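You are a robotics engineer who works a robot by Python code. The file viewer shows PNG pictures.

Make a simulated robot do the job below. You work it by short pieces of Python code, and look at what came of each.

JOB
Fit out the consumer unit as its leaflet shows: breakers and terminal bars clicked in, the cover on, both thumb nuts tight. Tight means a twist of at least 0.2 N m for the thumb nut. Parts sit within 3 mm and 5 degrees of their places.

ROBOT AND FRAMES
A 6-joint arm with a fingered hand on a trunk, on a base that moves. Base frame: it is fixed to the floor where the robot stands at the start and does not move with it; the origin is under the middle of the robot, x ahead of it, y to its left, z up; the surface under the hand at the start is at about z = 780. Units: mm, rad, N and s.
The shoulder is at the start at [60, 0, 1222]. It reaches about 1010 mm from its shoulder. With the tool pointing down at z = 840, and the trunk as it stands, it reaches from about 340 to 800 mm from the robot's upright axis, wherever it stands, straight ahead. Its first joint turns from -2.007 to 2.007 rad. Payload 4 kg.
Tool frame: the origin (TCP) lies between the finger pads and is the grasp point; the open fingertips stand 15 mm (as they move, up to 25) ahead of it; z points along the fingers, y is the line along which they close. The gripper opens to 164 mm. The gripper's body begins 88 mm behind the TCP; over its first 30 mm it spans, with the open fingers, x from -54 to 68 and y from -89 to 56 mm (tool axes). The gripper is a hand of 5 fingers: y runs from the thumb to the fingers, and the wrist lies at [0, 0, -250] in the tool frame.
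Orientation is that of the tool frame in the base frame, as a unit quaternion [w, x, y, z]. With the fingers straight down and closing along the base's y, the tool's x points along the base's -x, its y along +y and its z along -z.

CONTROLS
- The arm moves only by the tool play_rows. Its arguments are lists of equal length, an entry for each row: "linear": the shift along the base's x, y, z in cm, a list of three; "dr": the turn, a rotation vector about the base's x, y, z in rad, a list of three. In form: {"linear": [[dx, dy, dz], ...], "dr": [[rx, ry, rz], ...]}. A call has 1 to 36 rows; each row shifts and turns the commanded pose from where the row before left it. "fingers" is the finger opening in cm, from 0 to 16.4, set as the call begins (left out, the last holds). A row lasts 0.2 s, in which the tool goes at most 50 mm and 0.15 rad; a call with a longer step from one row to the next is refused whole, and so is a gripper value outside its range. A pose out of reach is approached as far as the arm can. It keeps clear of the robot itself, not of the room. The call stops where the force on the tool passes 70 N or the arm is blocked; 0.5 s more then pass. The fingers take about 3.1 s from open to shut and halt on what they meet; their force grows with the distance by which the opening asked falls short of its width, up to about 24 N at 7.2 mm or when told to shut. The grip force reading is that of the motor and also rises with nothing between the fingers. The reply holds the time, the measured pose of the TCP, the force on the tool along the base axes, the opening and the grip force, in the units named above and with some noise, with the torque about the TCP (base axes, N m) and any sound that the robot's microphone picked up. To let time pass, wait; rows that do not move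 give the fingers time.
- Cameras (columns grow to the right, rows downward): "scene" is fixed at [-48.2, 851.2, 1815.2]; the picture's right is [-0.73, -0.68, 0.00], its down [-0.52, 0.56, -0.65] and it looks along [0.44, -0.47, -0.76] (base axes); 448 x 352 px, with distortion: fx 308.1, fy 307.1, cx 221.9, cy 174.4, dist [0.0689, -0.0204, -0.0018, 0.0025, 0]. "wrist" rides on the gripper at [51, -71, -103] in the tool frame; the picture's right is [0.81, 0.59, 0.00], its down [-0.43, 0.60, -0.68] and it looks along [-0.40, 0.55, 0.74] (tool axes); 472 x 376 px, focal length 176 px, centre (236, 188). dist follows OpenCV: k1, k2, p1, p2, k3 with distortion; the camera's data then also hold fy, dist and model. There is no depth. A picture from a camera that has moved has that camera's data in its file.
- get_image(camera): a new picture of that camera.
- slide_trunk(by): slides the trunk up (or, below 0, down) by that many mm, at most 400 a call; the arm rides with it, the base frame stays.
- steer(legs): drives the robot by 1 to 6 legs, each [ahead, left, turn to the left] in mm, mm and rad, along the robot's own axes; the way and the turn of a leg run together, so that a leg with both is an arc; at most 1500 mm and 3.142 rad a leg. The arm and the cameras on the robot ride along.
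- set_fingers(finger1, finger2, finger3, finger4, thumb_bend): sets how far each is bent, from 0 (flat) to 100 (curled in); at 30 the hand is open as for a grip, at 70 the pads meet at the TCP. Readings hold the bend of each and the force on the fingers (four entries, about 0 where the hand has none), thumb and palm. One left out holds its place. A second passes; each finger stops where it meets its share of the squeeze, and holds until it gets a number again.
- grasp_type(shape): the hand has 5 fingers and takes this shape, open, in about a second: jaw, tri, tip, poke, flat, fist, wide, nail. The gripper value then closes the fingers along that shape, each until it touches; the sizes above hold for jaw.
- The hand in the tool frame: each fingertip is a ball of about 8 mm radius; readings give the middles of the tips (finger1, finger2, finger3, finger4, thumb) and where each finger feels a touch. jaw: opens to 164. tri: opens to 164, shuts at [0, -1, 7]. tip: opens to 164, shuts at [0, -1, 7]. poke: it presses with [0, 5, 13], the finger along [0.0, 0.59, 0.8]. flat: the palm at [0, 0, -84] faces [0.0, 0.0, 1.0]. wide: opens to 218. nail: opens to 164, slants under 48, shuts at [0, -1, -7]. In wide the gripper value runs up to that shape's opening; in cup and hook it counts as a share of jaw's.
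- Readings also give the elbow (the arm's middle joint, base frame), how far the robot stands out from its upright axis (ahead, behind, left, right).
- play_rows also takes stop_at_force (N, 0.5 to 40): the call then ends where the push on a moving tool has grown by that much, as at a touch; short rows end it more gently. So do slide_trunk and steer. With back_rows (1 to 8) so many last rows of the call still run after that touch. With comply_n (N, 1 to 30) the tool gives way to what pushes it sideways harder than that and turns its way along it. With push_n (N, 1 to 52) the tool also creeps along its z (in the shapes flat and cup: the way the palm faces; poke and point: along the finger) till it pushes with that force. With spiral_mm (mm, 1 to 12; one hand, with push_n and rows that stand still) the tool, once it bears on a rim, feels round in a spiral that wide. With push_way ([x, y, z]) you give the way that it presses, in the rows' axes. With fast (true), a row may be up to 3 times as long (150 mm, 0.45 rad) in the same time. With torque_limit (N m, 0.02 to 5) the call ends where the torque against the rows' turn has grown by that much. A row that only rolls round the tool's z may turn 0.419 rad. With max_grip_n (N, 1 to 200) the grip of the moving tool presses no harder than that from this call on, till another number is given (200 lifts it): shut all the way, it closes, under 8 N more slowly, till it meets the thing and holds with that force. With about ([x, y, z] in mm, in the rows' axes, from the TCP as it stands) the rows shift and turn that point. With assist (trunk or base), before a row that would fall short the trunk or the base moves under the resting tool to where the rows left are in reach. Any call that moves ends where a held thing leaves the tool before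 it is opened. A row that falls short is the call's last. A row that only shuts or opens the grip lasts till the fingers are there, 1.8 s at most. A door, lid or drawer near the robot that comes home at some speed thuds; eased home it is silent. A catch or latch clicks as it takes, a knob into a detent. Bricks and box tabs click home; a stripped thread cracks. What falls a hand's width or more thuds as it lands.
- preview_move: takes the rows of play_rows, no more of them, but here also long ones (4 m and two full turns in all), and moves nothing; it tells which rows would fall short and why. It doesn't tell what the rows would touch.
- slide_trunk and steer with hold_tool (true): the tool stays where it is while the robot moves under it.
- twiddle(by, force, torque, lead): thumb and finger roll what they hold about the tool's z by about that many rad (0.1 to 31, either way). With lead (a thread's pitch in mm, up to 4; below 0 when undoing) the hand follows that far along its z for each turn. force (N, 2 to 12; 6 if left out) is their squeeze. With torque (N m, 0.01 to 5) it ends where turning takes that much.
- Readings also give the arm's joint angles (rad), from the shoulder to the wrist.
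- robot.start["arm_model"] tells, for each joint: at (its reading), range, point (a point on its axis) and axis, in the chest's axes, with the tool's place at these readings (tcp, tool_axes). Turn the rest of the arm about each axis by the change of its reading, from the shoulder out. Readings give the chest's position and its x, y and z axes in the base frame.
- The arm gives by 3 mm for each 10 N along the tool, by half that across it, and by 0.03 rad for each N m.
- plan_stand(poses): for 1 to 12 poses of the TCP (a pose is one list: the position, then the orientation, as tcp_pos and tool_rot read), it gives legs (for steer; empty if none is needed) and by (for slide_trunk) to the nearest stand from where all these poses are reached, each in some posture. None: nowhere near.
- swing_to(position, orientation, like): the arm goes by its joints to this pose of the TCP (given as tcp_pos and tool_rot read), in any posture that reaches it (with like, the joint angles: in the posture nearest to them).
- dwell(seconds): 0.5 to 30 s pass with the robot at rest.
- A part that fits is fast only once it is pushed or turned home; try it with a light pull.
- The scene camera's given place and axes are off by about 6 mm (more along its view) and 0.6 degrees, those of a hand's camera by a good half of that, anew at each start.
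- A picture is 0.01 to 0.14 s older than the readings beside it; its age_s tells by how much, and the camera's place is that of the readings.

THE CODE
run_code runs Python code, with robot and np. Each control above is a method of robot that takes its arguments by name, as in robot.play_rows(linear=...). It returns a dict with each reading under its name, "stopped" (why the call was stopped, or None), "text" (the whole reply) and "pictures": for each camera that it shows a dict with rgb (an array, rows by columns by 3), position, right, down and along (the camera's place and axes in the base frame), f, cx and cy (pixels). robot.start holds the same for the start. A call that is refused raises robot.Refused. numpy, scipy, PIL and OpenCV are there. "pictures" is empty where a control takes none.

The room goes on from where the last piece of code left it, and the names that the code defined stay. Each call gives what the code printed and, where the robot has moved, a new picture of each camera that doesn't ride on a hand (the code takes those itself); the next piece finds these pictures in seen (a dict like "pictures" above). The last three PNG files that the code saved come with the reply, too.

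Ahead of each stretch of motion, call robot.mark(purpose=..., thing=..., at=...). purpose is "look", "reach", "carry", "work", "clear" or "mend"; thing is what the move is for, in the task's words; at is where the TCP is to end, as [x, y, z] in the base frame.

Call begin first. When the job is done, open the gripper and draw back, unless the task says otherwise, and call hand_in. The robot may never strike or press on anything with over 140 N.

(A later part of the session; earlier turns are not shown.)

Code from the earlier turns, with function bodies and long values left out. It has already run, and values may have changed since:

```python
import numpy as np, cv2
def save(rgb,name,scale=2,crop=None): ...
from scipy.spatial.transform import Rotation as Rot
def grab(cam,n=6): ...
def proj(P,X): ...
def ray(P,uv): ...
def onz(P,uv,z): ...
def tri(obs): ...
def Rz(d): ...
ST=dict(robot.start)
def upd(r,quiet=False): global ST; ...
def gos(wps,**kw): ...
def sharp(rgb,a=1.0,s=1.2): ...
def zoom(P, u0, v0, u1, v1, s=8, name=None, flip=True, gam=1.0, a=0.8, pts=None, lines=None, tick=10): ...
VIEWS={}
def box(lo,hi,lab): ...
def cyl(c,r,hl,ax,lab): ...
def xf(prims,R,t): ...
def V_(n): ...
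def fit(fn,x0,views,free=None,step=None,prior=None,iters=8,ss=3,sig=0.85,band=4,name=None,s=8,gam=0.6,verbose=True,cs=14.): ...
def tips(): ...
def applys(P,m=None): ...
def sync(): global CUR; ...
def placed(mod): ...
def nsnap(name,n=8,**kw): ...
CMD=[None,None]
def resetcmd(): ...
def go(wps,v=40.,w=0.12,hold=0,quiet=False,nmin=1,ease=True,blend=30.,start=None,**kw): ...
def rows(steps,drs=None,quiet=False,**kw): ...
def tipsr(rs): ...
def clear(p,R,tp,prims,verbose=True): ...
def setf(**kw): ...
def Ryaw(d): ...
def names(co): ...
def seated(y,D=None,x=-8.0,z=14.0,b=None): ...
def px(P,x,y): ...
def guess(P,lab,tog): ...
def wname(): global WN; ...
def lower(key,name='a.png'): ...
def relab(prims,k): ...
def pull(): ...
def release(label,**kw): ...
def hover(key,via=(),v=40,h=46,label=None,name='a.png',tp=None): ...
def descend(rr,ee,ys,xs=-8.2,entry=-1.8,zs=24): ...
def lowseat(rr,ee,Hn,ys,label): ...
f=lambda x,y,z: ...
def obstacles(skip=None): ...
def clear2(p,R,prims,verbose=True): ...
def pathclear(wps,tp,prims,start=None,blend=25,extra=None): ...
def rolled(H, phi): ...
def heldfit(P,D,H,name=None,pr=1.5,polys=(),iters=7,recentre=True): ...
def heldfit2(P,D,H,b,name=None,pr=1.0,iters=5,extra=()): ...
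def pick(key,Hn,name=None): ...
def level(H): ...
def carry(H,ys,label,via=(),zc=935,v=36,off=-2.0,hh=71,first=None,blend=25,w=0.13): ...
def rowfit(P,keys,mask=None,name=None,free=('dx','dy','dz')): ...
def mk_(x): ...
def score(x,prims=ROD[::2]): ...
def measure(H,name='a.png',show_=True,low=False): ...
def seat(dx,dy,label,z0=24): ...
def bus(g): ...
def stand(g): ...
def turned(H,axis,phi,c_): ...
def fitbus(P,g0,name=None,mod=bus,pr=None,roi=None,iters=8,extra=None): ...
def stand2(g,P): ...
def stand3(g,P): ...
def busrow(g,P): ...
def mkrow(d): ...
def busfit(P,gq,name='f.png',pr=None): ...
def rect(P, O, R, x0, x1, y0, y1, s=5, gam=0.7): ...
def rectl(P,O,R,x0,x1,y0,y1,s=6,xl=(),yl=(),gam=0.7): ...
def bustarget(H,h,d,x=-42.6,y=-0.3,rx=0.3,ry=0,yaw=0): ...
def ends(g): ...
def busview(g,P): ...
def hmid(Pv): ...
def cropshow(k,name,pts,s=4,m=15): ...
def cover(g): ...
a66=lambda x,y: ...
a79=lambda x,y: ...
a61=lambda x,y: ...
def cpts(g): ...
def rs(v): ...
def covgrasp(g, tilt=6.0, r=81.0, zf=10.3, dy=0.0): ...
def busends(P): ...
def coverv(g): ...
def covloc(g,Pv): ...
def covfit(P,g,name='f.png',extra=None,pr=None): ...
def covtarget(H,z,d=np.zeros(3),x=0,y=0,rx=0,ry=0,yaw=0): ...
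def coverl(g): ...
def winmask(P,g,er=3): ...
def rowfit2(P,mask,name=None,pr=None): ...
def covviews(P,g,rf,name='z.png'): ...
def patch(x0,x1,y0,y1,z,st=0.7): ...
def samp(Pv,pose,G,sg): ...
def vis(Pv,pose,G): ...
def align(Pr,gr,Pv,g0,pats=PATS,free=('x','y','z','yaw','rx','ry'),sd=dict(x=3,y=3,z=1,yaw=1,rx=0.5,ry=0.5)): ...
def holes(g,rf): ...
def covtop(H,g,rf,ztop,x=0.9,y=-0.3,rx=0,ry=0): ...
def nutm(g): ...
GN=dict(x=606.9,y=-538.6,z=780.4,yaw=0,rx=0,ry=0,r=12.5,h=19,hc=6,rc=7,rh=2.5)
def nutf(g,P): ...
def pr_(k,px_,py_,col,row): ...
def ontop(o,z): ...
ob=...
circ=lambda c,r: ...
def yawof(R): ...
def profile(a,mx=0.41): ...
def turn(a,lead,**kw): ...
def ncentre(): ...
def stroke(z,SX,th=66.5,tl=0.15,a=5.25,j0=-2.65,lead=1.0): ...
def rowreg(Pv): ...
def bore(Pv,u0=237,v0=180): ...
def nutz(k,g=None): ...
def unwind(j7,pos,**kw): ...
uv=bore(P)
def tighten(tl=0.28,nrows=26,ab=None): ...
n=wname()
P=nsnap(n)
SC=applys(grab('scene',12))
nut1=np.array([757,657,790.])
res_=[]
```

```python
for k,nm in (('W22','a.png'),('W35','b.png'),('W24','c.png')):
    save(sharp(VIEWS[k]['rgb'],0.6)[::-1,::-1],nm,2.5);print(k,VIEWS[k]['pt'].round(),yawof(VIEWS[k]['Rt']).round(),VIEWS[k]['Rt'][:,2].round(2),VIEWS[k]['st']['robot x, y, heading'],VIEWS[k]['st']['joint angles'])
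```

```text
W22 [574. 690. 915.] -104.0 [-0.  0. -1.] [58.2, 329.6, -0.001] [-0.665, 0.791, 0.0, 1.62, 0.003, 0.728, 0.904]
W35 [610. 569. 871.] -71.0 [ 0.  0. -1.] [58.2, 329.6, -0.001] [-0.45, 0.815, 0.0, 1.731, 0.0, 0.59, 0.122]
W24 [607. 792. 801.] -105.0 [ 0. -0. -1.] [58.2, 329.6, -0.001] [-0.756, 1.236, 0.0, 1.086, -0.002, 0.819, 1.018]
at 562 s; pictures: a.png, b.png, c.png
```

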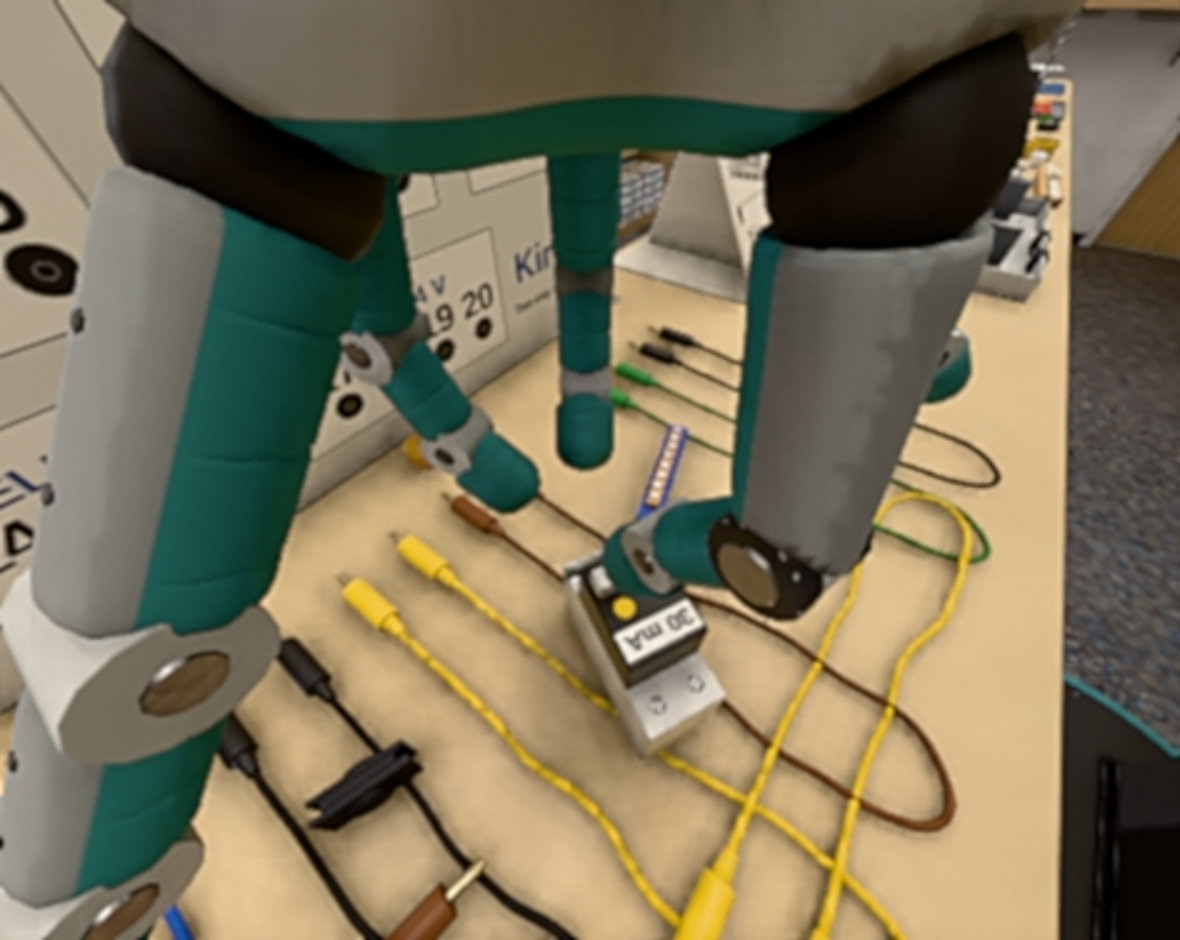

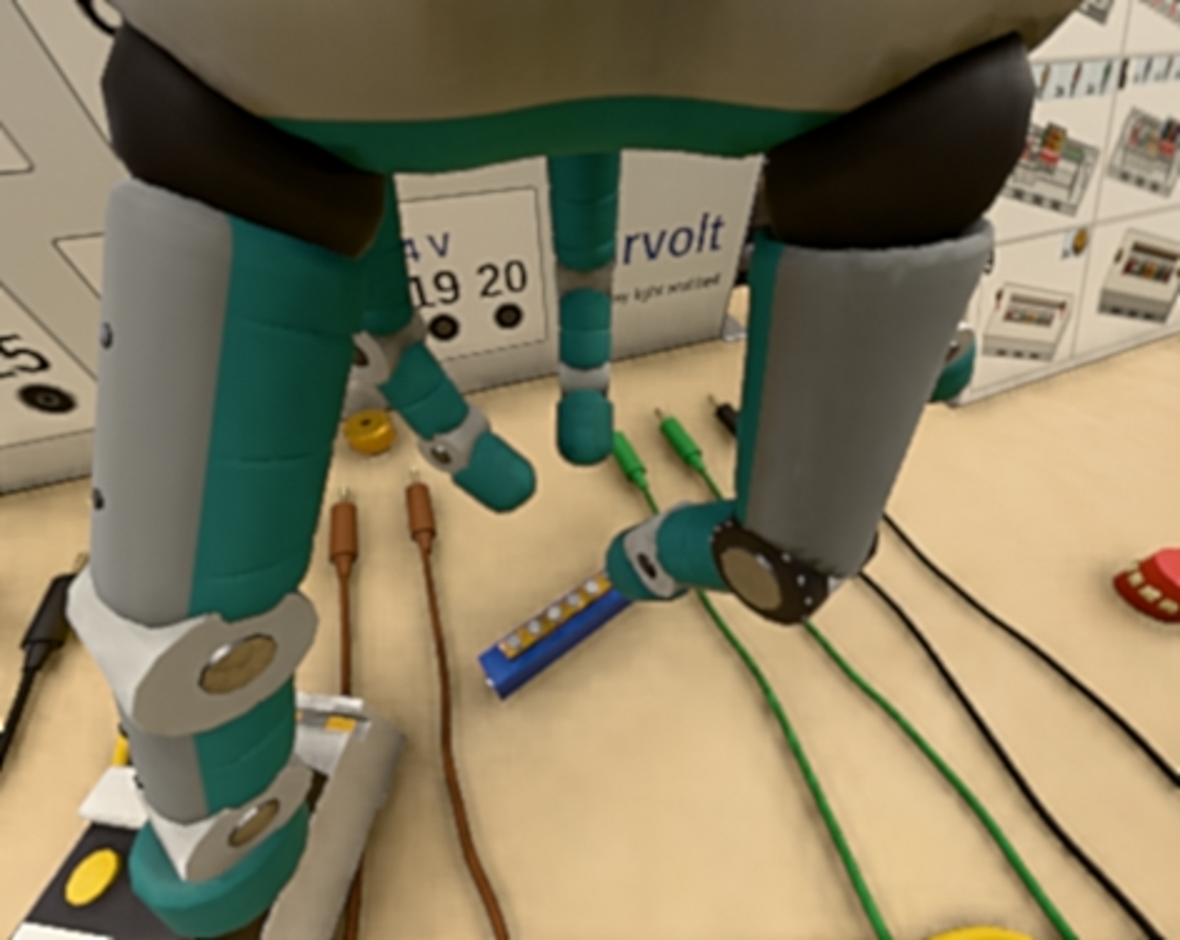

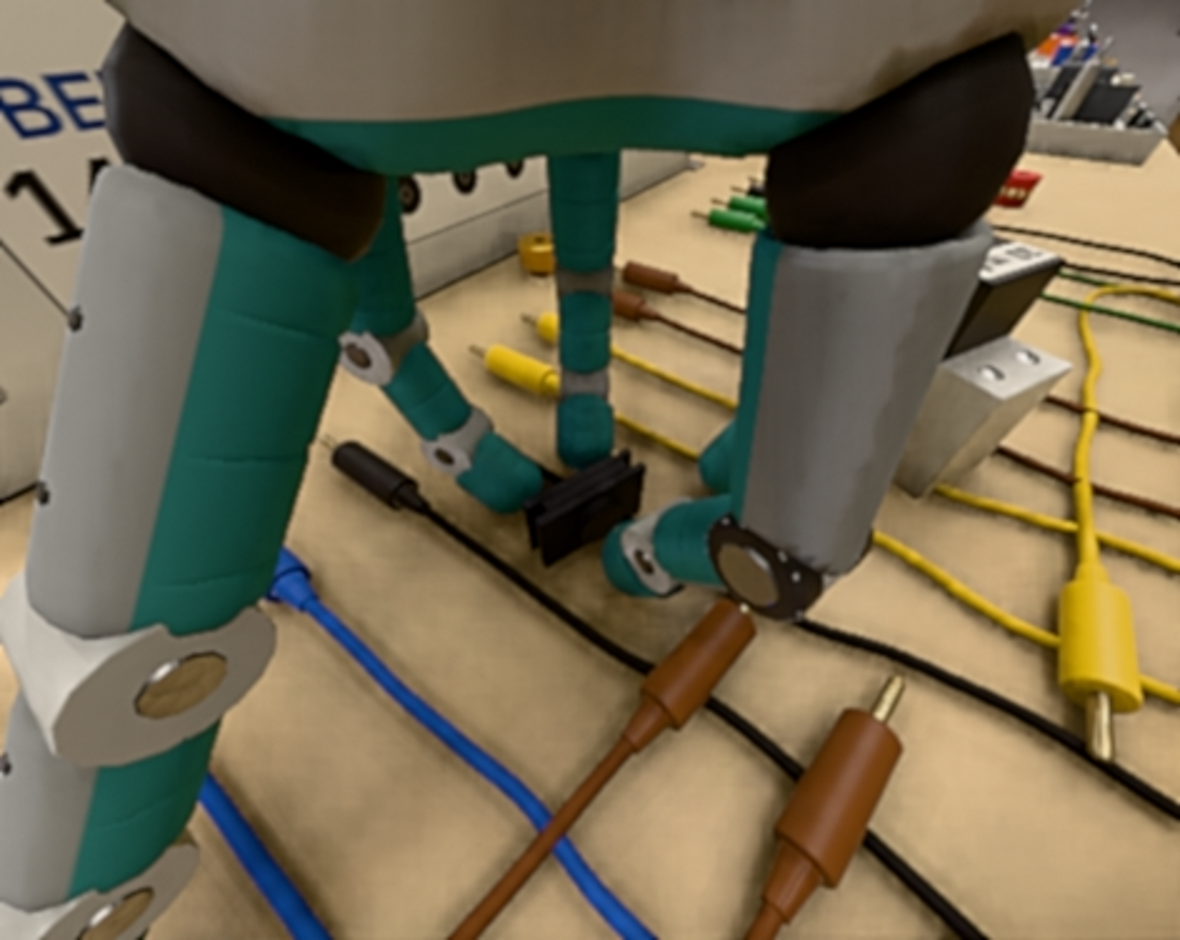

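```python
w22,w35,w24=V_('W22'),V_('W35'),V_('W24');W_=lambda Pv,x,y:(Pv,np.array(px(Pv,x,y)))
F={'nut':[W_(w35,369,420),W_(w24,538,237),(SC,(104.2,204.8))],'s20':[W_(w35,509,315),W_(w22,484,328),(SC,(117.6,181.2))],'s19':[W_(w35,443,328),W_(w22,445,350),(SC,(109.3,187.3))],
 's15':[W_(w35,47,398),(SC,(64.7,218.5))],'s17':[W_(w22,349,405),(SC,(92,199.3))],'s5':[W_(w22,43,269),(SC,(63.2,193.7))]}
for k,o in F.items():
    X,e=tri(o);print(k,X.round(1),e)
for Pv,x,y in ((w35,0,490),(w35,100,472),(w35,480,388),(w35,725,335),(w22,310,505),(w22,550,340),(w24,430,295)): print('foot',onz(Pv,px(Pv,x,y),780.4).round(1))
for uv in ((150,166.5),(17,263),(103,201)): print('foot scene',onz(SC,uv,780.4).round(1))
for nm,x,y in (('pin1',345,490),('pin2',415,470),('plug1 front',343,505),('plug2 front',417,487),('green',659,410)): print(nm,onz(w35,px(w35,x,y),787).round(1))
def onx(Pv,uv,x):
    d_=ray(Pv,uv);return Pv['position']+d_*(x-Pv['position'][0])/d_[0]
for x in (790,800,815,830): print(x,'panel top right',onx(SC,(138.5,121),x).round(),'chart',onx(SC,(125,123),x).round(),onx(SC,(106,55),x).round(),'lamp',onx(SC,(123,137),x).round())
```

```text
nut [753.9 658.  799.5] [array([-0. , -0.1]), array([0.3, 0.2]), array([0.1, 0. ])]
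s20 [788.9 563.9 832.3] [array([-0.6, -0.2]), array([0.4, 0.5]), array([-0. ,  0.3])]
s19 [785.1 604.5 833. ] [array([-0.5,  0.2]), array([0.4, 0.2]), array([0.1, 0.3])]
s15 [775.  796.7 834.2] [array([-0.4,  1.1]), array([0.1, 0.4])]
s17 [789.  681.  826.2] [array([ 0.1, -0. ]), array([ 0., -0.])]
s5 [781.5 756.4 942.4] [array([-0.8,  0.4]), array([-0.2,  0.1])]
foot [778.2 861.2 780.4]
foot [777.7 813.4 780.4]
foot [792.5 592.  780.4]
foot [804.4 392.9 780.4]
foot [778.3 735.  780.4]
foot [797.1 483.8 780.4]
foot [778.8 723.6 780.4]
foot scene [802.9 399.8 780.4]
foot scene [772.1 991.6 780.4]
foot scene [789.  647.6 780.4]
pin1 [714.2 673.6 787. ]
pin2 [718.2 636.9 787. ]
plug1 front [703.6 673.9 787. ]
plug2 front [704.9 636.4 787. ]
green [725.9 485.3 787. ]
790 panel top right [ 790.  406. 1053.] chart [ 790.  460. 1076.] [ 790.  455. 1332.] lamp [ 790.  484. 1023.]
800 panel top right [ 800.  401. 1044.] chart [ 800.  456. 1067.] [ 800.  451. 1327.] lamp [ 800.  480. 1014.]
815 panel top right [ 815.  393. 1031.] chart [ 815.  449. 1054.] [ 815.  444. 1318.] lamp [ 815.  473. 1000.]
830 panel top right [ 830.  385. 1017.] chart [ 830.  442. 1041.] [ 830.  436. 1309.] lamp [830. 466. 986.]
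at 562 s; pictures: none, as the robot has not moved
```

```python
robot.mark(purpose='clear',thing='thumb nut',at=[552,-200,930])
r=rows([[0,0,0]]*3,fingers=4.2);tips()
n=wname();P=nsnap(n,show_=False);print(n)
def panel(x0=785.,yaw=3.0):
    return xf([box([0,-270,0],[60,340,275],90),box([20,-215,275],[30,300,560],91)],Rz(yaw),np.array([x0,658,780.]))
PLUG=[box([665,667,780],[705,681,794],92),box([705,672,785],[716,676,789],92),box([665,630,780],[705,644,794],93),box([705,635,785],[719,639,789],93)]
for nm,x,y in (('y1',400,545),('y2',347,590),('k1',285,650)): print(nm,onz(w22,px(w22,x,y),787).round(1))
TAB=[box([440,300,700],[900,1000,780.4],99)]
def nutgrasp(nc,th,rf_,rt,al=None,zt=790.4,roll=0,yaw=3.0,dist=22.6):
    R=Rz(yaw)@Rot.from_euler('yx',[-th,roll],degrees=True).as_matrix()@Ryaw(-90)
    T=tipsr([118,rf_,rf_,118,rt]);Tw=np.array([R@t_ for t_ in T]);mid=(Tw[1]+Tw[2])/2;hw=np.linalg.norm((Tw[1]-Tw[2])[:2])/2
    back=np.sqrt(dist**2-hw**2);e=Rz(yaw)[:,0]
    p=np.r_[nc[:2]+e[:2]*back-mid[:2],zt-Tw[4][2]]
    return p,R,T,np.degrees(np.arcsin(back/dist))
N1=np.array([753.9,658.0,799.5])
for th in (12,15,18):
    for rf_ in (29,31,33):
        p,R,T,al=nutgrasp(N1,th,rf_,11,roll=2);Tw=np.array([p+R@t_ for t_ in T])
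        print('th',th,'rf',rf_,'alpha %.0f'%al,'fing z',Tw[1:3,2].round(1),'thumb dist %.1f'%np.linalg.norm((Tw[4]-N1)[:2]),'f1',Tw[0].round(),'clear %.1f'%clear(p,R,T,panel(),False),'body %.1f'%clear2(p,R,panel(),False),'plug %.1f'%clear(p,R,T,PLUG,False))
```

```text
t 563.9 pos [ 550.4 -201.2  875.5] rd [551.1, -201.2, 875.6] yaw 14.9 z [-0.005 -0.004 -1.   ] F [0.0, -0.7, -0.3] M [0.03, 0.02, 0.03] open 42.1 grip 0.0  
   > mean force: [-1.09, -0.35, 0.39]
tips [[112.5, -35.1, -11.4], [15.9, 22.7, 6.3], [-16.9, 23.6, 6.2], [-109.9, -36.1, -8.4], [0.0, -28.5, 7.3]] bend [0.0, 60.0, 60.0, 0.0, 60.0] ff [0.0, 0.0, 0.0, 0.0, 0.0, 0.1]
W169
y1 [700.  715.5 787. ]
y2 [697.1 751.4 787. ]
k1 [690.5 788.9 787. ]
th 12 rf 29 alpha 41 fing z [798.  796.8] thumb dist 18.9 f1 [701. 767. 805.] clear -2.9 body -2.6 plug 13.0
th 12 rf 31 alpha 36 fing z [798.4 797.1] thumb dist 21.9 f1 [698. 767. 805.] clear -0.4 body 0.4 plug 11.7
th 12 rf 33 alpha 31 fing z [798.7 797.4] thumb dist 25.3 f1 [695. 767. 805.] clear 2.4 body 3.8 plug 10.0
th 15 rf 29 alpha 41 fing z [799.8 798.6] thumb dist 18.5 f1 [701. 768. 803.] clear -0.1 body 3.0 plug 12.8
th 15 rf 31 alpha 36 fing z [800.2 798.9] thumb dist 21.5 f1 [698. 767. 803.] clear 2.4 body 6.0 plug 11.2
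th 15 rf 33 alpha 31 fing z [800.6 799.3] thumb dist 24.8 f1 [694. 767. 803.] clear 5.2 body 9.4 plug 9.4
th 18 rf 29 alpha 41 fing z [801.5 800.3] thumb dist 18.0 f1 [701. 768. 802.] clear 2.7 body 8.5 plug 12.1
th 18 rf 31 alpha 36 fing z [802.  800.7] thumb dist 21.0 f1 [698. 767. 802.] clear 4.6 body 11.5 plug 10.5
th 18 rf 33 alpha 31 fing z [802.5 801.2] thumb dist 24.3 f1 [695. 767. 802.] clear 6.7 body 14.8 plug 8.9
at 564 s; pictures: scene
```

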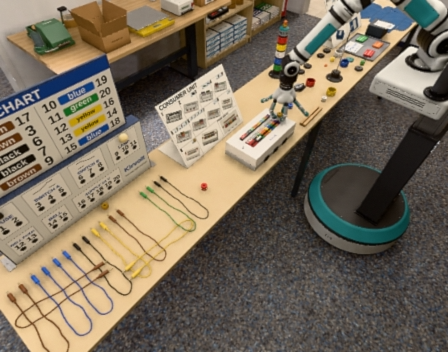

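```python
print('table edge',onz(w22,px(w22,1062,700),780.4).round(),onz(w22,px(w22,1070,150),780.4).round())
p1,R1_,T1,al=nutgrasp(N1,15,32,11,roll=2)
pc,Rc_=sync();resetcmd()
wps=[(pc+[0,0,38],Rc_),(np.array([585,-205,935.]),R1_)]
ob2=ob+[cyl([554.4,-200.9,866],13,10,2,15)]
c=pathclear(wps,np.array(ST['fingertips']),ob2)
print(robot.plan_stand(poses=[list(map(float,p1))+list(map(float,np.roll(Rot.from_matrix(R1_).as_quat(),1))),[536.,84.,878.]+list(map(float,np.roll(Rot.from_matrix(Ryaw(-150)).as_quat(),1)))])['text'].split('\n')[0])
if c>2:
    r=gos(wps,v=25,w=0.14,fingers=4.8)
    robot.mark(purpose='reach',thing='second thumb nut',at=p1.round().tolist())
    x,y,h=ST['robot x, y, heading'];D=Rz(-np.degrees(h))@np.array([75-x,250-y,0])
    r=upd(robot.steer(legs=[[float(D[0]),float(D[1]),0.0]]));resetcmd();print(ST['robot x, y, heading'])
    n=wname();P=nsnap(n);print(n)
```

```text
table edge [384. 558. 780.] [ 469. -777.  780.]
worst fingers at [ 550. -201.  878.] f1 49.1(lab1 link0) | f2 8.4(lab1 link0) | f3 6.6(lab15 link0) | f4 31.8(lab1 link0) | th 7.1(lab15 link0)
worst body at [ 550. -201.  878.] {'cam': (np.float64(118.3), 15), 'palm': (np.float64(46.2), 15), 'wrist': (np.float64(103.2), 73)}
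legs: [[75.0, 825.0, 0.0]]
t 567.6 pos [ 585.4 -205.7  936.4] rd [585.5, -204.8, 936.7] yaw -87.4 z [ 0.251  0.045 -0.967] F [0.6, 0.7, 0.5] M [-0.01, 0.01, -0.02] open 48.1 grip 0.1  
t 573.1 pos [541.6 656.4 936.2] rd [541.9, 656.8, 935.5] yaw -87.0 z [ 0.251  0.048 -0.967] F [0.5, -0.2, 0.1] M [-0.03, -0.02, -0.01] open 48.1 grip 0.1  
[69.3, 253.8, 0.002]
W170
at 573 s; pictures: scene, w.png
```

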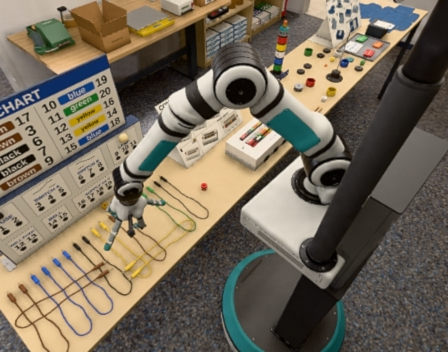

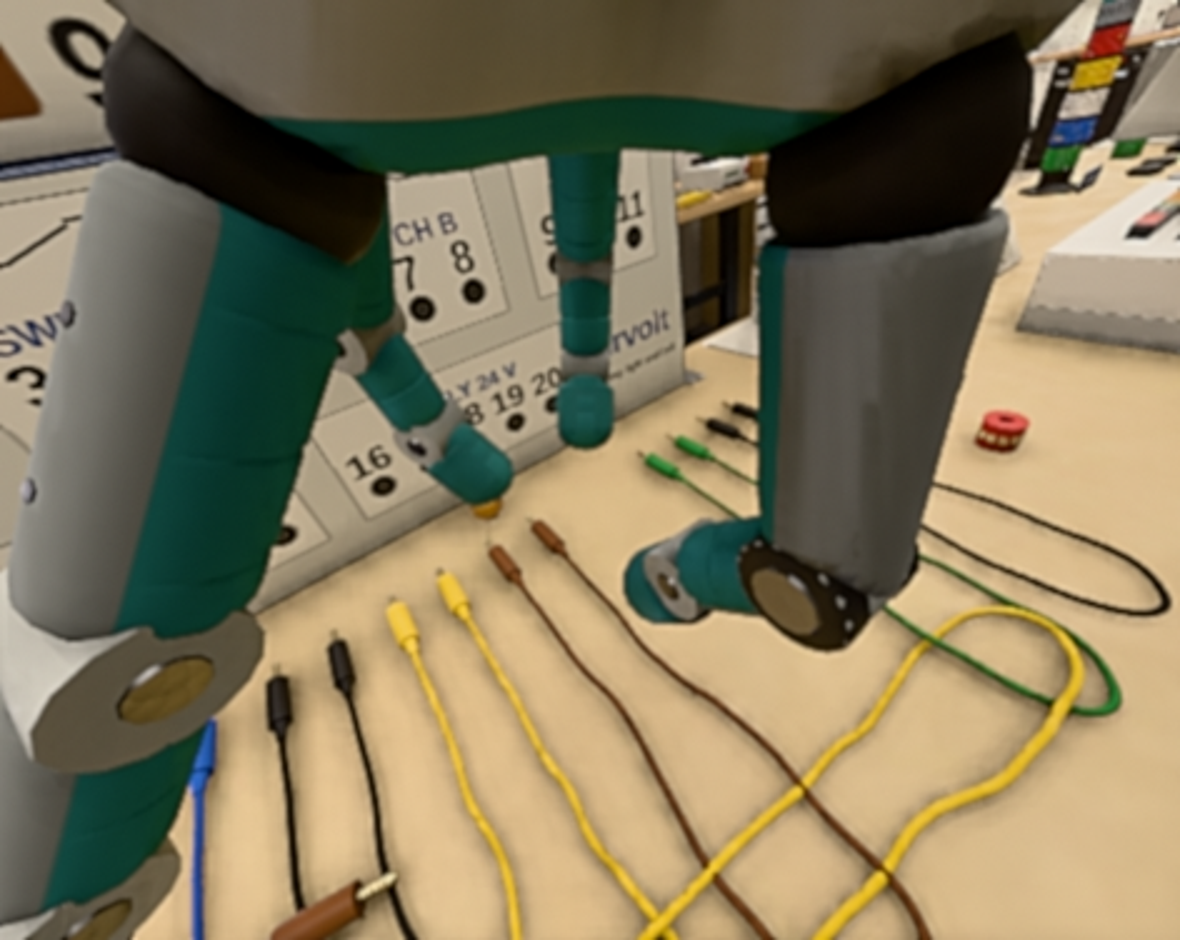

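```python
wps=[(p1+[-50,0,85],R1_),(p1+[-16,0,48],R1_)]
print(pathclear(wps,np.array(ST['fingertips']),panel()+PLUG))
r=gos(wps,v=28,w=0.05,hold=2);tips();print(ST['joint angles'],ST['elbow'])
n=wname();P=nsnap(n);print(n)
```

```text
worst fingers at [724. 657. 847.] f1 89.5(lab90 link1) | f2 19.6(lab90 link1) | f3 19.9(lab90 link1) | f4 89.5(lab90 link1) | th 31.6(lab92 link0)
worst body at [724. 657. 847.] {'cam': (np.float64(127.4), 92), 'palm': (np.float64(23.6), 90), 'wrist': (np.float64(57.6), 90)}
19.6
t 575.5 pos [723.5 657.9 847.6] rd [723.6, 659.2, 848.1] yaw -87.5 z [ 0.255  0.047 -0.966] F [0.9, -0.1, -0.4] M [0.01, 0.02, -0.01] open 48.1 grip 0.1  
   > mean force: [0.44, 0.18, -0.03]
tips [[112.5, -35.1, -11.4], [18.9, 26.2, 6.2], [-18.9, 25.1, 6.2], [-111.5, -36.8, -9.5], [0.1, -32.2, 7.1]] bend [0.0, 58.0, 58.0, 0.0, 58.0] ff [0.0, 0.0, 0.1, 0.0, 0.0, 0.0]
[-0.63, 1.129, 0.0, 1.19, -0.197, 0.59, 0.735] [400.0, 452.2, 1337.7]
W171
at 576 s; pictures: scene, w.png
```

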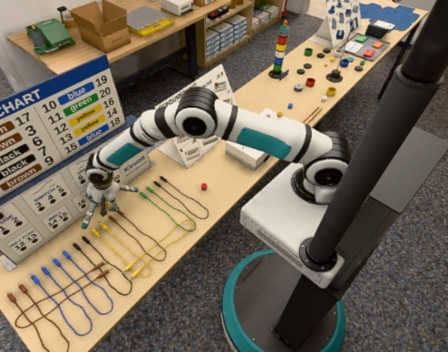

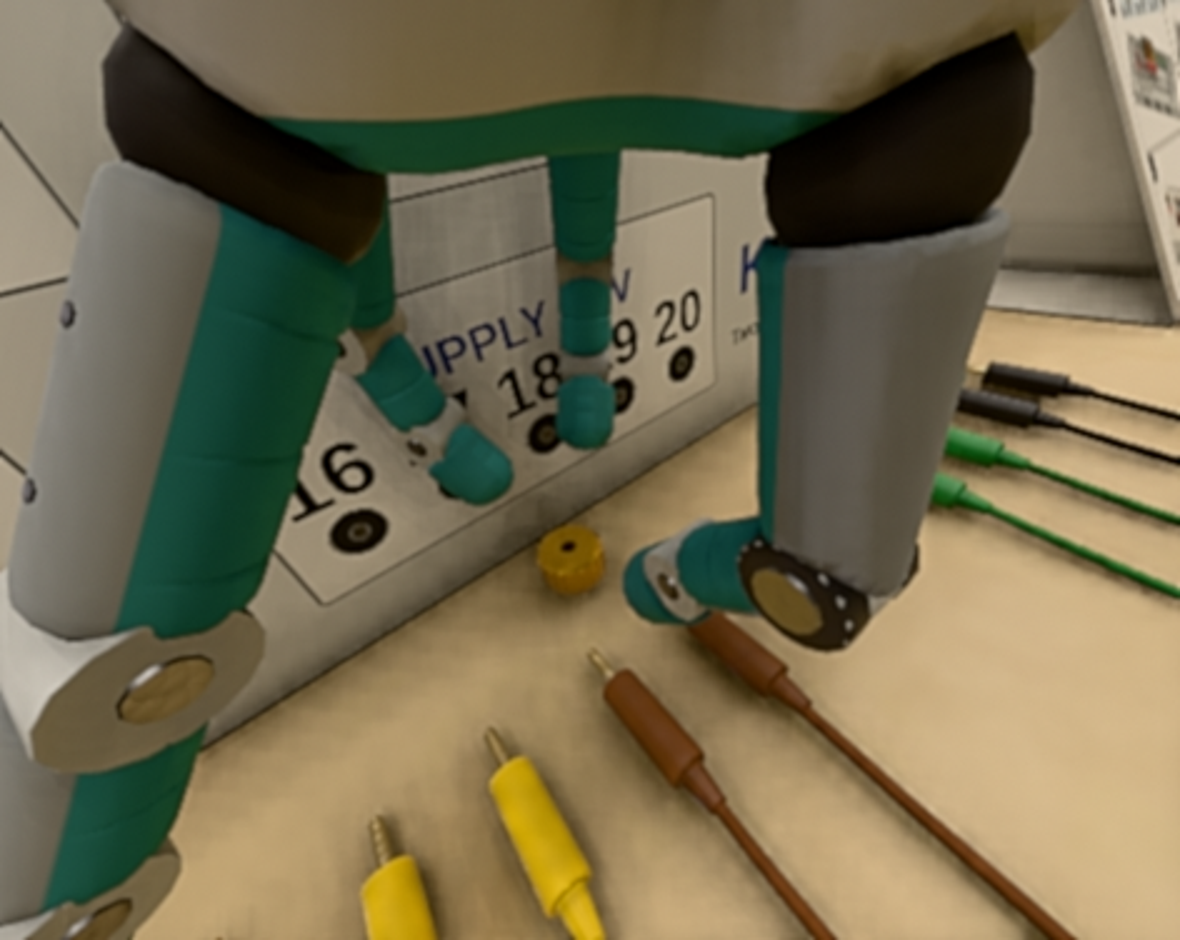

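```python
GN1=fit(placed(nutm),dict(GN,x=753.9,y=658,h=19.0),[(P,None)],free=['x','y','r'],iters=7,ss=3,name='f.png',gam=0.9)
uv=bore(P,244,157);print(uv,onz(P,uv,799.5))
ft=np.array([onz(P,px(P,x,y),780.4) for x,y in ((205,748),(330,672),(480,578),(610,494),(755,404))]);print(ft.round(1))
w170=V_('W170')
for nm,o in dict(s16=[W_(P,358,530),W_(w170,383,485),(SC,(83,205.7))],s20=[W_(P,681,363),W_(w35,509,315),W_(w22,484,328)],corner=[W_(P,325,604),W_(w170,366,519)]).items():
    X,e=tri(o);print(nm,X.round(1),e)
for nm,x,y in (('pin1',591,652),('plug1',622,683),('y pin',490,730),('y1',515,770),('y2',392,875)): print(nm,onz(P,px(P,x,y),787).round(1))
```

```text
x=751.23(0.15) y=659.14(0.13) r=12.34(0.18) rms 4.5
[244.15513873 156.81796867] [751.17225162 659.06133944 799.5       ]
[[775.1 803.1 780.4]
 [776.8 759.7 780.4]
 [781.  693.8 780.4]
 [787.4 617.6 780.4]
 [794.4 502.7 780.4]]
s16 [780.6 722.3 832.3] [array([-1. ,  1.3]), array([ 0.1, -0. ]), array([-0.1,  0.3])]
s20 [786.9 565.1 833.3] [array([-0.3, -0.2]), array([ 0. , -0.3]), array([0.3, 0.4])]
corner [771.1 743.9 816.3] [array([0.3, 0.1]), array([-0.1, -0.1])]
pin1 [714.7 674.1 787. ]
plug1 [699.3 671.8 787. ]
y pin [712.6 713.4 787. ]
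y1 [697.6 711.3 787. ]
y2 [695. 748. 787.]
at 576 s; pictures: f.png
```

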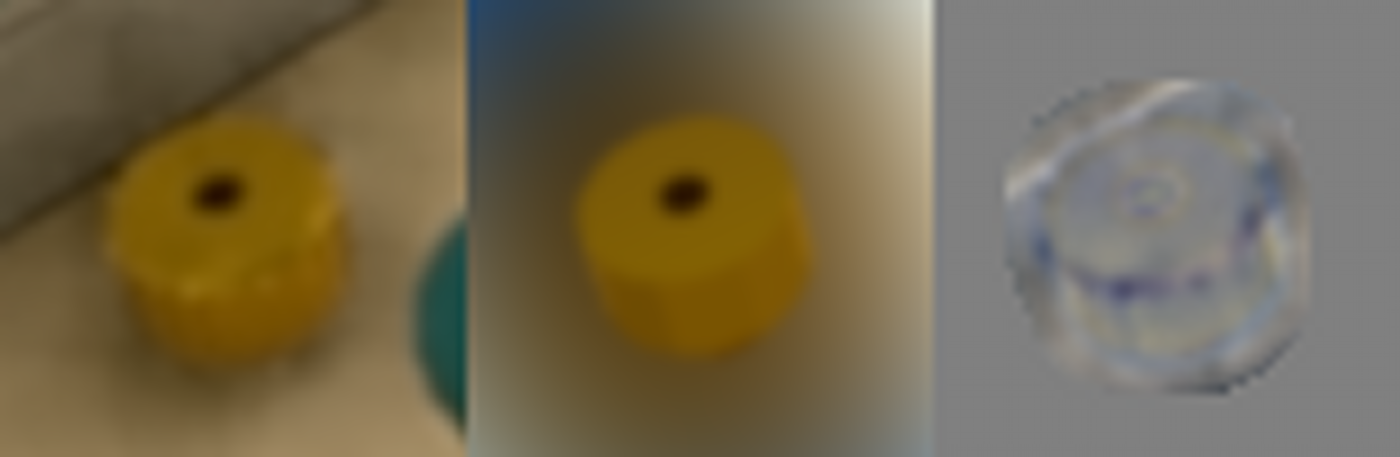

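```python
N1=np.array([751.4,659.0,799.5]);PAN=panel(783.9,3.7)
p1,R1_,T1,al=nutgrasp(N1,13.5,32,11,roll=1.5,yaw=3.5,zt=790.6,dist=22.6)
print(p1.round(1),al,np.array([p1+R1_@t_ for t_ in T1]).round(1));clear(p1,R1_,T1,PAN);clear2(p1,R1_,PAN)
robot.mark(purpose='reach',thing='second thumb nut',at=p1.round().tolist())
setf(thumb_bend=68)
r=go([(p1+[-1.5,0,30],R1_),(p1+[-0.5,0,20],R1_)],v=9,w=0.02,hold=2,blend=6,max_grip_n=10);tips()
n=wname();P=nsnap(n);print(n)
uv=bore(P,241,171);print(uv,onz(P,uv,799.5),tri([(P,uv),(V_('W171'),np.array([244.155,156.82])),W_(w35,369,420)]))
print(np.array([P['pt']+P['Rt']@np.array(t_) for t_ in ST['fingertips']]).round(1))
```

```text
[737.3 658.1 799.3] 33.69762623539822 [[692.7 767.8 803.5]
 [762.8 678.5 799.5]
 [765.1 641.  798.5]
 [706.4 543.8 797.6]
 [728.1 657.8 790.6]]
f1 73.1(lab90 link2) | f2 3.5(lab90 link1) | f3 3.8(lab90 link1) | f4 73.5(lab90 link2) | th 47.7(lab90 link0)
{'cam': (np.float64(118.5), 90), 'palm': (np.float64(6.2), 90), 'wrist': (np.float64(38.9), 90)}
t 576.4 pos [723.4 658.2 847.7] rd [723.5, 659.5, 848.2] yaw -87.5 z [ 0.255  0.048 -0.966] F [-0.5, -0.2, 0.3] M [0.02, 0.01, 0.01] open 101.5 grip 0.0  
   > mean force: [-0.05, -0.16, -0.05]
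tips [[112.5, -35.1, -11.4], [18.9, 26.2, 6.2], [-18.9, 25.1, 6.2], [-111.5, -36.8, -9.5], [0.1, -12.1, 7.0]] bend [0.0, 58.0, 58.0, 0.0, 68.0] ff [0.0, 0.1, 0.1, 0.1, 0.0, 0.0]
t 578.1 pos [734.7 658.4 818.3] rd [734.3, 658.8, 817.8] yaw -86.9 z [ 0.245  0.043 -0.969] F [-7.3, 0.7, 2.9] M [-0.02, -0.51, -0.01] open 101.6 grip 3.7  
   > mean force: [-7.98, -0.57, 2.8]
   > touch: [-, [36.0, 57.3, -36.9], [-36.0, 56.8, -37.8], -, -]
tips [[112.5, -35.1, -11.4], [19.3, 24.2, 6.1], [-19.4, 23.7, 6.1], [-111.8, -35.9, -9.7], [0.1, -12.1, 7.0]] bend [0.0, 59.0, 59.0, 0.0, 68.0] ff [0.0, 4.0, 4.1, 0.0, 0.0, 0.0]
W172
[235.74899799 164.73497481] [736.93025619 658.84915029 799.5       ] (array([746.02055971, 657.87664192, 800.48636368]), [array([4.8, 7.2]), array([-3.4, -1.6]), array([ 0.3, -3.1])])
[[691.1 768.3 823.9]
 [758.5 679.2 818.9]
 [760.3 640.6 817.7]
 [704.5 544.6 815.7]
 [724.7 658.2 808.5]]
at 578 s; pictures: scene, w.png
```

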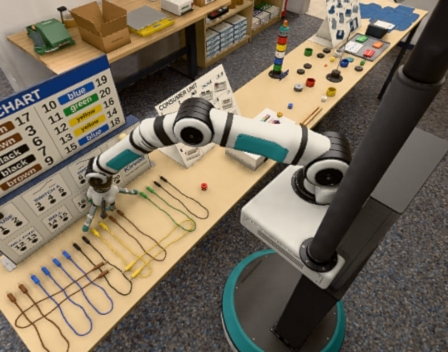

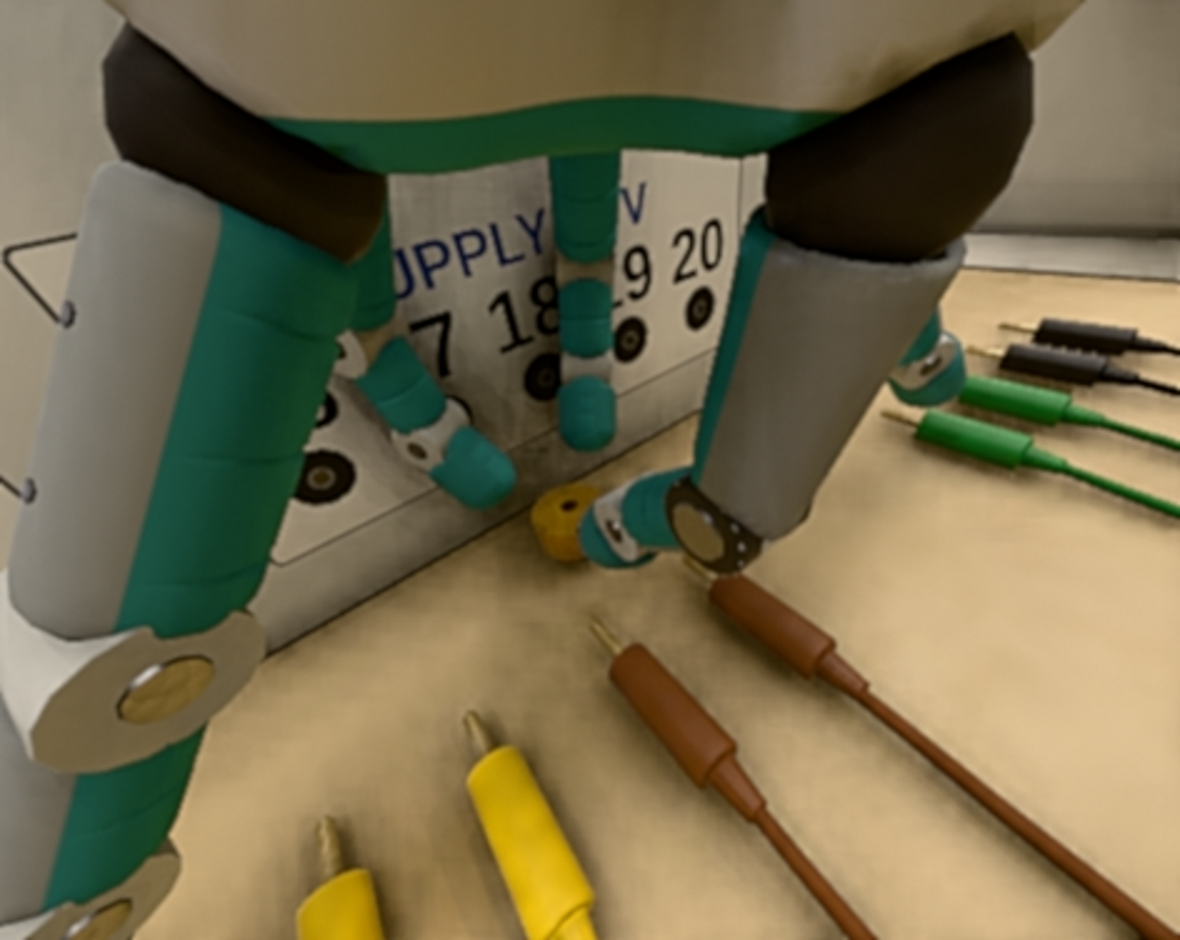

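```python
uv=bore(P,244,174);print(uv,onz(P,uv,799.5),tri([(P,uv),(V_('W171'),np.array([244.155,156.82]))]))
KN=[P['pt']+P['Rt']@np.array(ST['touch'][i]) for i in (1,2)];print(np.round(KN,1))
robot.mark(purpose='mend',thing='second thumb nut',at=[731,658,818])
Rm=Rz(3.2)@Rot.from_euler('yx',[-19,0.8],degrees=True).as_matrix()@Ryaw(-90)
r=go([(np.array([731.5,658.4,818.5]),Rm)],v=3,w=0.03,hold=1,start=(CMD[0],CMD[1]));tips()
setf(finger2=57.5,finger3=57.5,thumb_bend=75)
n=wname();P=nsnap(n);print(n)
print(np.array([P['pt']+P['Rt']@np.array(t_) for t_ in ST['fingertips']]).round(1))
```

```text
[243.76518144 173.24905834] [750.50311657 658.67651416 799.5       ] (array([751.96589185, 658.47937811, 798.41931504]), [array([0.4, 0. ]), array([-0.3, -0. ])])
[[778.9 695.8 869.2]
 [782.7 623.9 867.9]]
t 579.5 pos [736.1 659.2 818.8] rd [736.0, 659.3, 818.8] yaw -87.2 z [ 0.291  0.039 -0.956] F [-0.5, -1.3, 0.2] M [0.03, -0.01, -0.02] open 101.6 grip 0.0 STOP stopped in row 5: the held thing left the tool; the commanded pose is now the measured one
   > stopped in row 5: the held thing left the tool; the commanded pose is now the measured one
tips [[112.5, -35.1, -11.4], [19.3, 26.0, 5.7], [-18.2, 26.2, 5.8], [-111.8, -35.9, -9.7], [0.1, -12.1, 7.0]] bend [0.0, 58.0, 59.0, 0.0, 68.0] ff [0.0, 0.0, 0.0, 0.1, 0.0, 0.0]
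t 580.4 pos [735.7 659.2 818.8] rd [735.6, 659.3, 818.8] yaw -87.1 z [ 0.291  0.039 -0.956] F [-0.3, 0.3, -0.5] M [0.0, 0.01, -0.01] open 104.3 grip 0.1  
   > mean force: [-0.1, 0.0, -0.03]
tips [[112.5, -35.1, -11.4], [20.9, 28.0, 6.1], [-20.5, 27.9, 5.3], [-111.8, -35.9, -9.7], [0.5, -0.2, 1.3]] bend [0.0, 57.0, 57.0, 0.0, 74.0] ff [0.0, 0.0, 0.0, 0.0, 0.0, 0.0]
W173
[[692.5 769.4 822.1]
 [763.  681.6 821.7]
 [765.1 640.3 821.5]
 [705.  545.5 815. ]
 [735.9 659.7 817.5]]
at 580 s; pictures: scene, w.png
```

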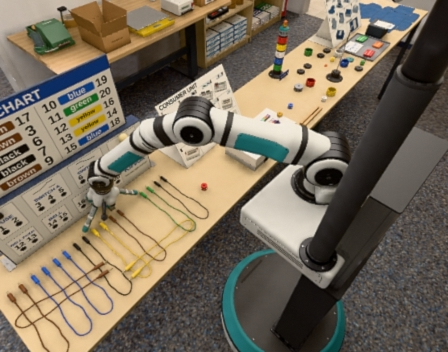

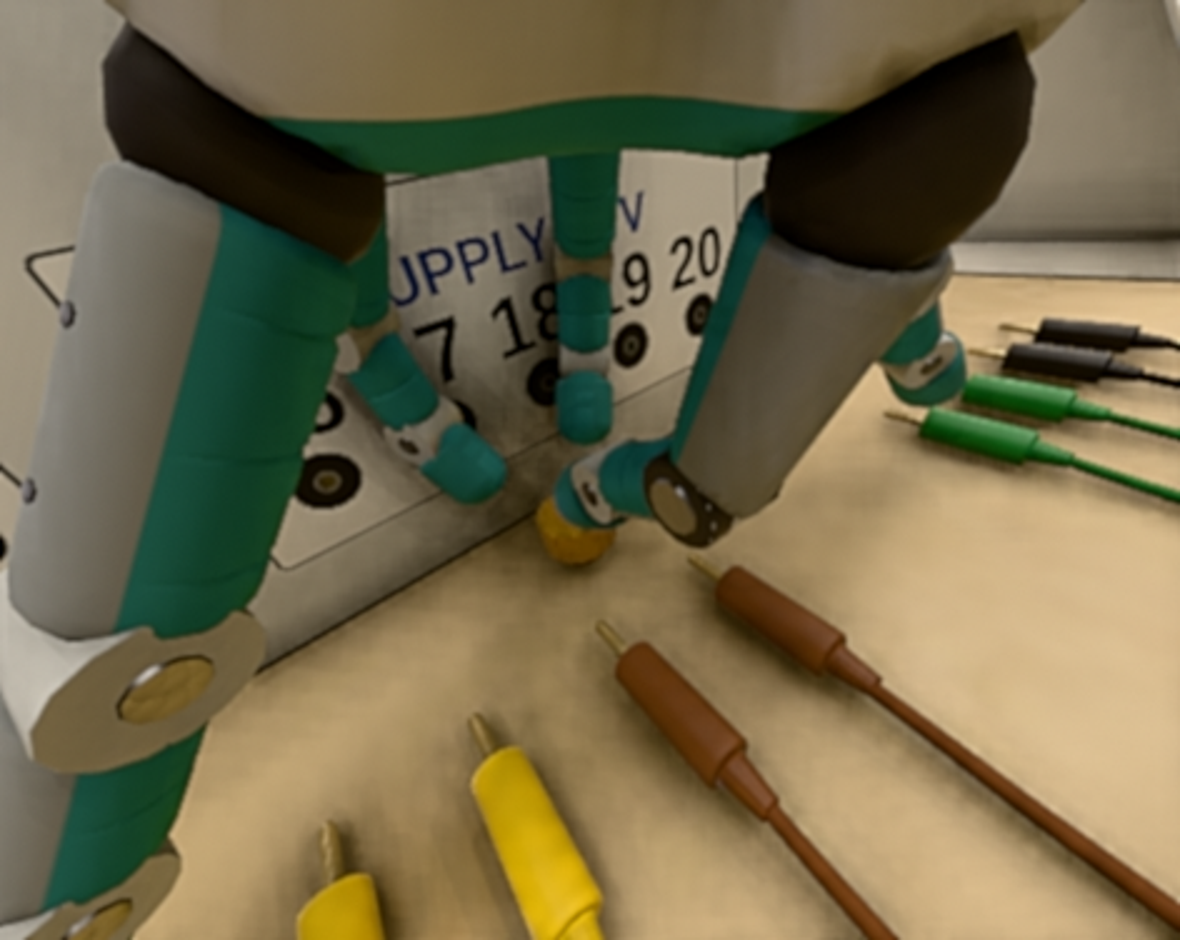

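```python
robot.mark(purpose='reach',thing='second thumb nut',at=[732,658,795])
setf(finger2=57.9,finger3=57.9,thumb_bend=71.8)
pc,Rc_=sync();N1=np.array([751.3,658.7,799.1])
T=np.array([Rc_@np.array(t_) for t_ in ST['fingertips']]);mid=(T[1]+T[2])/2;ax=(T[1]-T[2])*[1,1,0];hw=np.linalg.norm(ax)/2;e=np.array([ax[1],-ax[0],0])/2/hw
back=np.sqrt(21.8**2-hw**2);p1=np.r_[(N1+e*back-mid)[:2],789.7-T[4][2]]
print(hw,back,p1.round(1),(p1+T).round(1),'thumb dist',np.linalg.norm((p1+T[4]-N1)[:2]),'knuckle x',(p1+Rc_@[0,58.4,-37])[0])
dd=(p1-pc)*[1,1,0]
r=rows([dd*0.5+[0,0,-1.5],dd*0.5+[0,0,-3],[0,0,-3],[0,0,0]],stop_at_force=3);tips()
n=wname();P=nsnap(n);print(n,'left to go',(p1-P['pt']).round(1))
```

```text
t 581.3 pos [735.8 659.2 818.8] rd [735.7, 659.3, 818.8] yaw -87.1 z [ 0.291  0.039 -0.956] F [-1.8, -0.2, -0.6] M [0.01, -0.03, 0.01] open 102.5 grip 0.0  
   > mean force: [0.23, -0.38, -0.06]
tips [[112.5, -35.1, -11.4], [20.9, 28.0, 6.1], [-20.5, 27.9, 5.3], [-111.8, -35.9, -9.7], [-0.4, -6.1, 4.7]] bend [0.0, 57.0, 57.0, 0.0, 69.0] ff [0.0, 0.0, 0.0, 0.0, 0.1, 0.1]
20.703636612884605 6.826377590027094 [729.8 657.3 796. ] [[686.5 767.5 799.2]
 [757.1 679.7 798.8]
 [759.1 638.4 798.6]
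 [699.  543.6 792.2]
 [725.3 656.8 789.7]] thumb dist 26.0288441098668 knuckle x 774.7844431017779
t 582.3 pos [729.5 656.9 810.9] rd [729.4, 656.8, 810.6] yaw -87.2 z [ 0.29   0.038 -0.956] F [0.3, -0.7, -0.1] M [-0.01, 0.02, 0.01] open 102.5 grip 0.0  
tips [[112.5, -35.1, -11.4], [20.9, 28.0, 6.1], [-20.5, 27.9, 5.3], [-111.8, -35.9, -9.7], [-0.4, -6.1, 4.7]] bend [0.0, 57.0, 57.0, 0.0, 69.0] ff [0.1, 0.1, 0.0, 0.1, 0.0, 0.0]
W174 left to go [  0.3   0.4 -14.9]
at 582 s; pictures: scene, w.png
```

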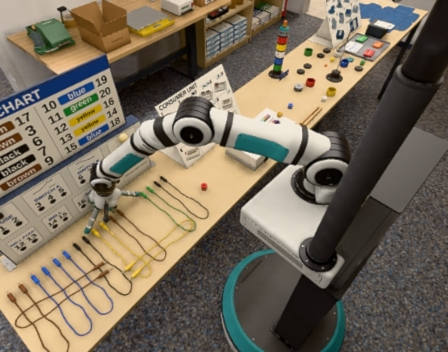

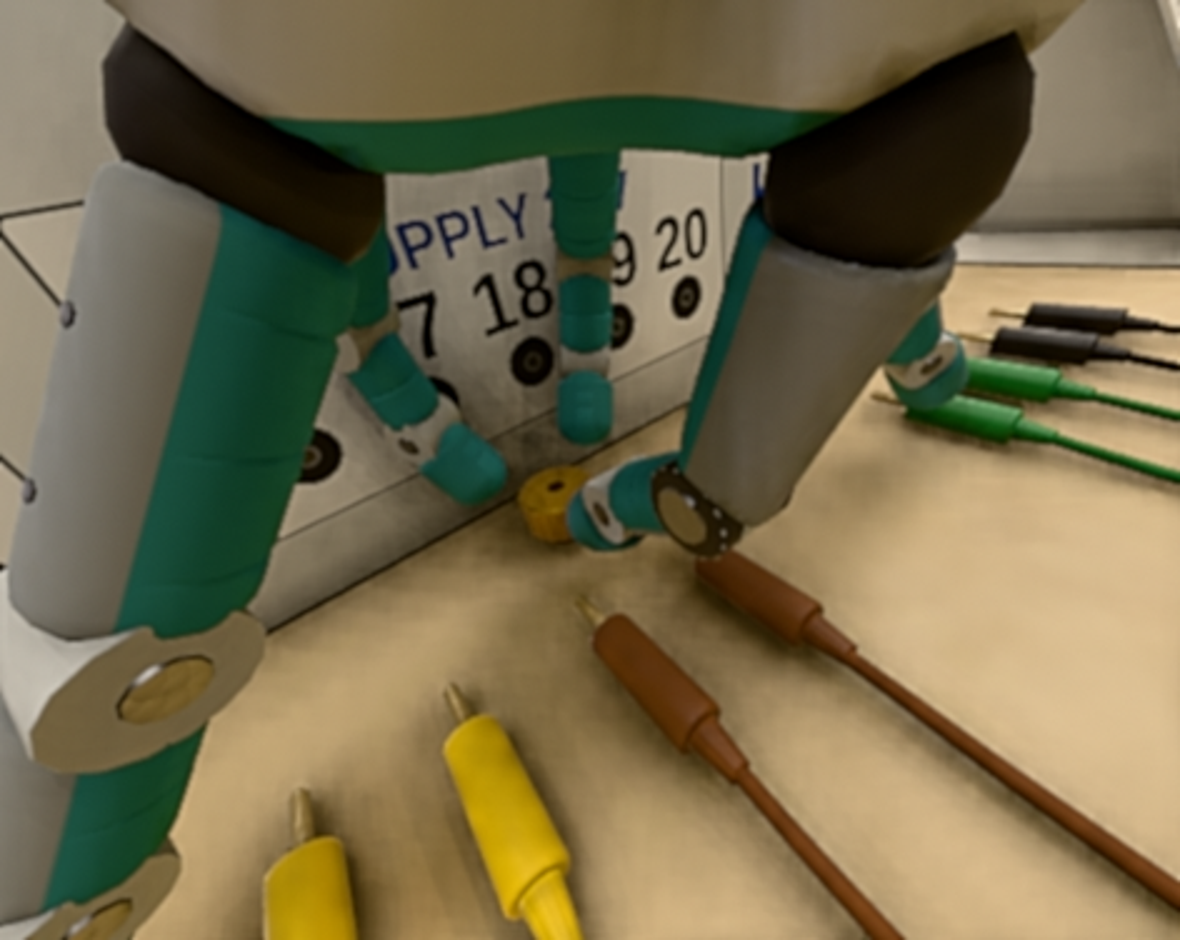

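```python
uv=bore(P,249,181);print(uv,onz(P,uv,799.1),tri([(P,uv),(V_('W171'),np.array([244.155,156.82])),(V_('W172'),np.array([243.77,173.25]))]))
nb=onz(P,uv,799.1);assert np.linalg.norm((nb-N1)[:2])<1.8
p1b=p1+[2.6,0.2,0]+(nb-N1)*[0.5,0.5,0];dd=(p1b-P['pt'])
r=rows([dd*[1,1,0]+[0,0,-1.5]]+[[0,0,(dd[2]+1.5)/6]]*6+[[0,0,0]],stop_at_force=2.5);tips()
n=wname();P=nsnap(n);print(n)
print(np.array([P['pt']+P['Rt']@np.array(t_) for t_ in ST['fingertips']]).round(1))
```

```text
[249.10962187 181.00390556] [751.14189325 657.95894449 799.1       ] (array([751.18935275, 658.47885596, 799.12604346]), [array([ 0.6, -0.2]), array([-0.6,  0. ]), array([0.1, 0.2])])
t 584.2 pos [731.7 656.7 797.7] rd [731.3, 656.8, 797.5] yaw -87.2 z [ 0.29   0.038 -0.956] F [-0.2, 0.9, -0.8] M [0.01, 0.0, -0.02] open 102.5 grip 0.0  
tips [[112.5, -35.1, -11.4], [20.9, 28.0, 6.1], [-20.5, 27.9, 5.3], [-111.8, -35.9, -9.7], [-0.4, -6.1, 4.7]] bend [0.0, 57.0, 57.0, 0.0, 69.0] ff [0.0, 0.1, 0.0, 0.1, 0.0, 0.0]
W175
[[688.6 766.9 800.9]
 [759.1 679.1 800.5]
 [761.1 637.8 800.3]
 [700.9 543.1 794. ]
 [727.3 656.2 791.4]]
at 584 s; pictures: scene, w.png
```

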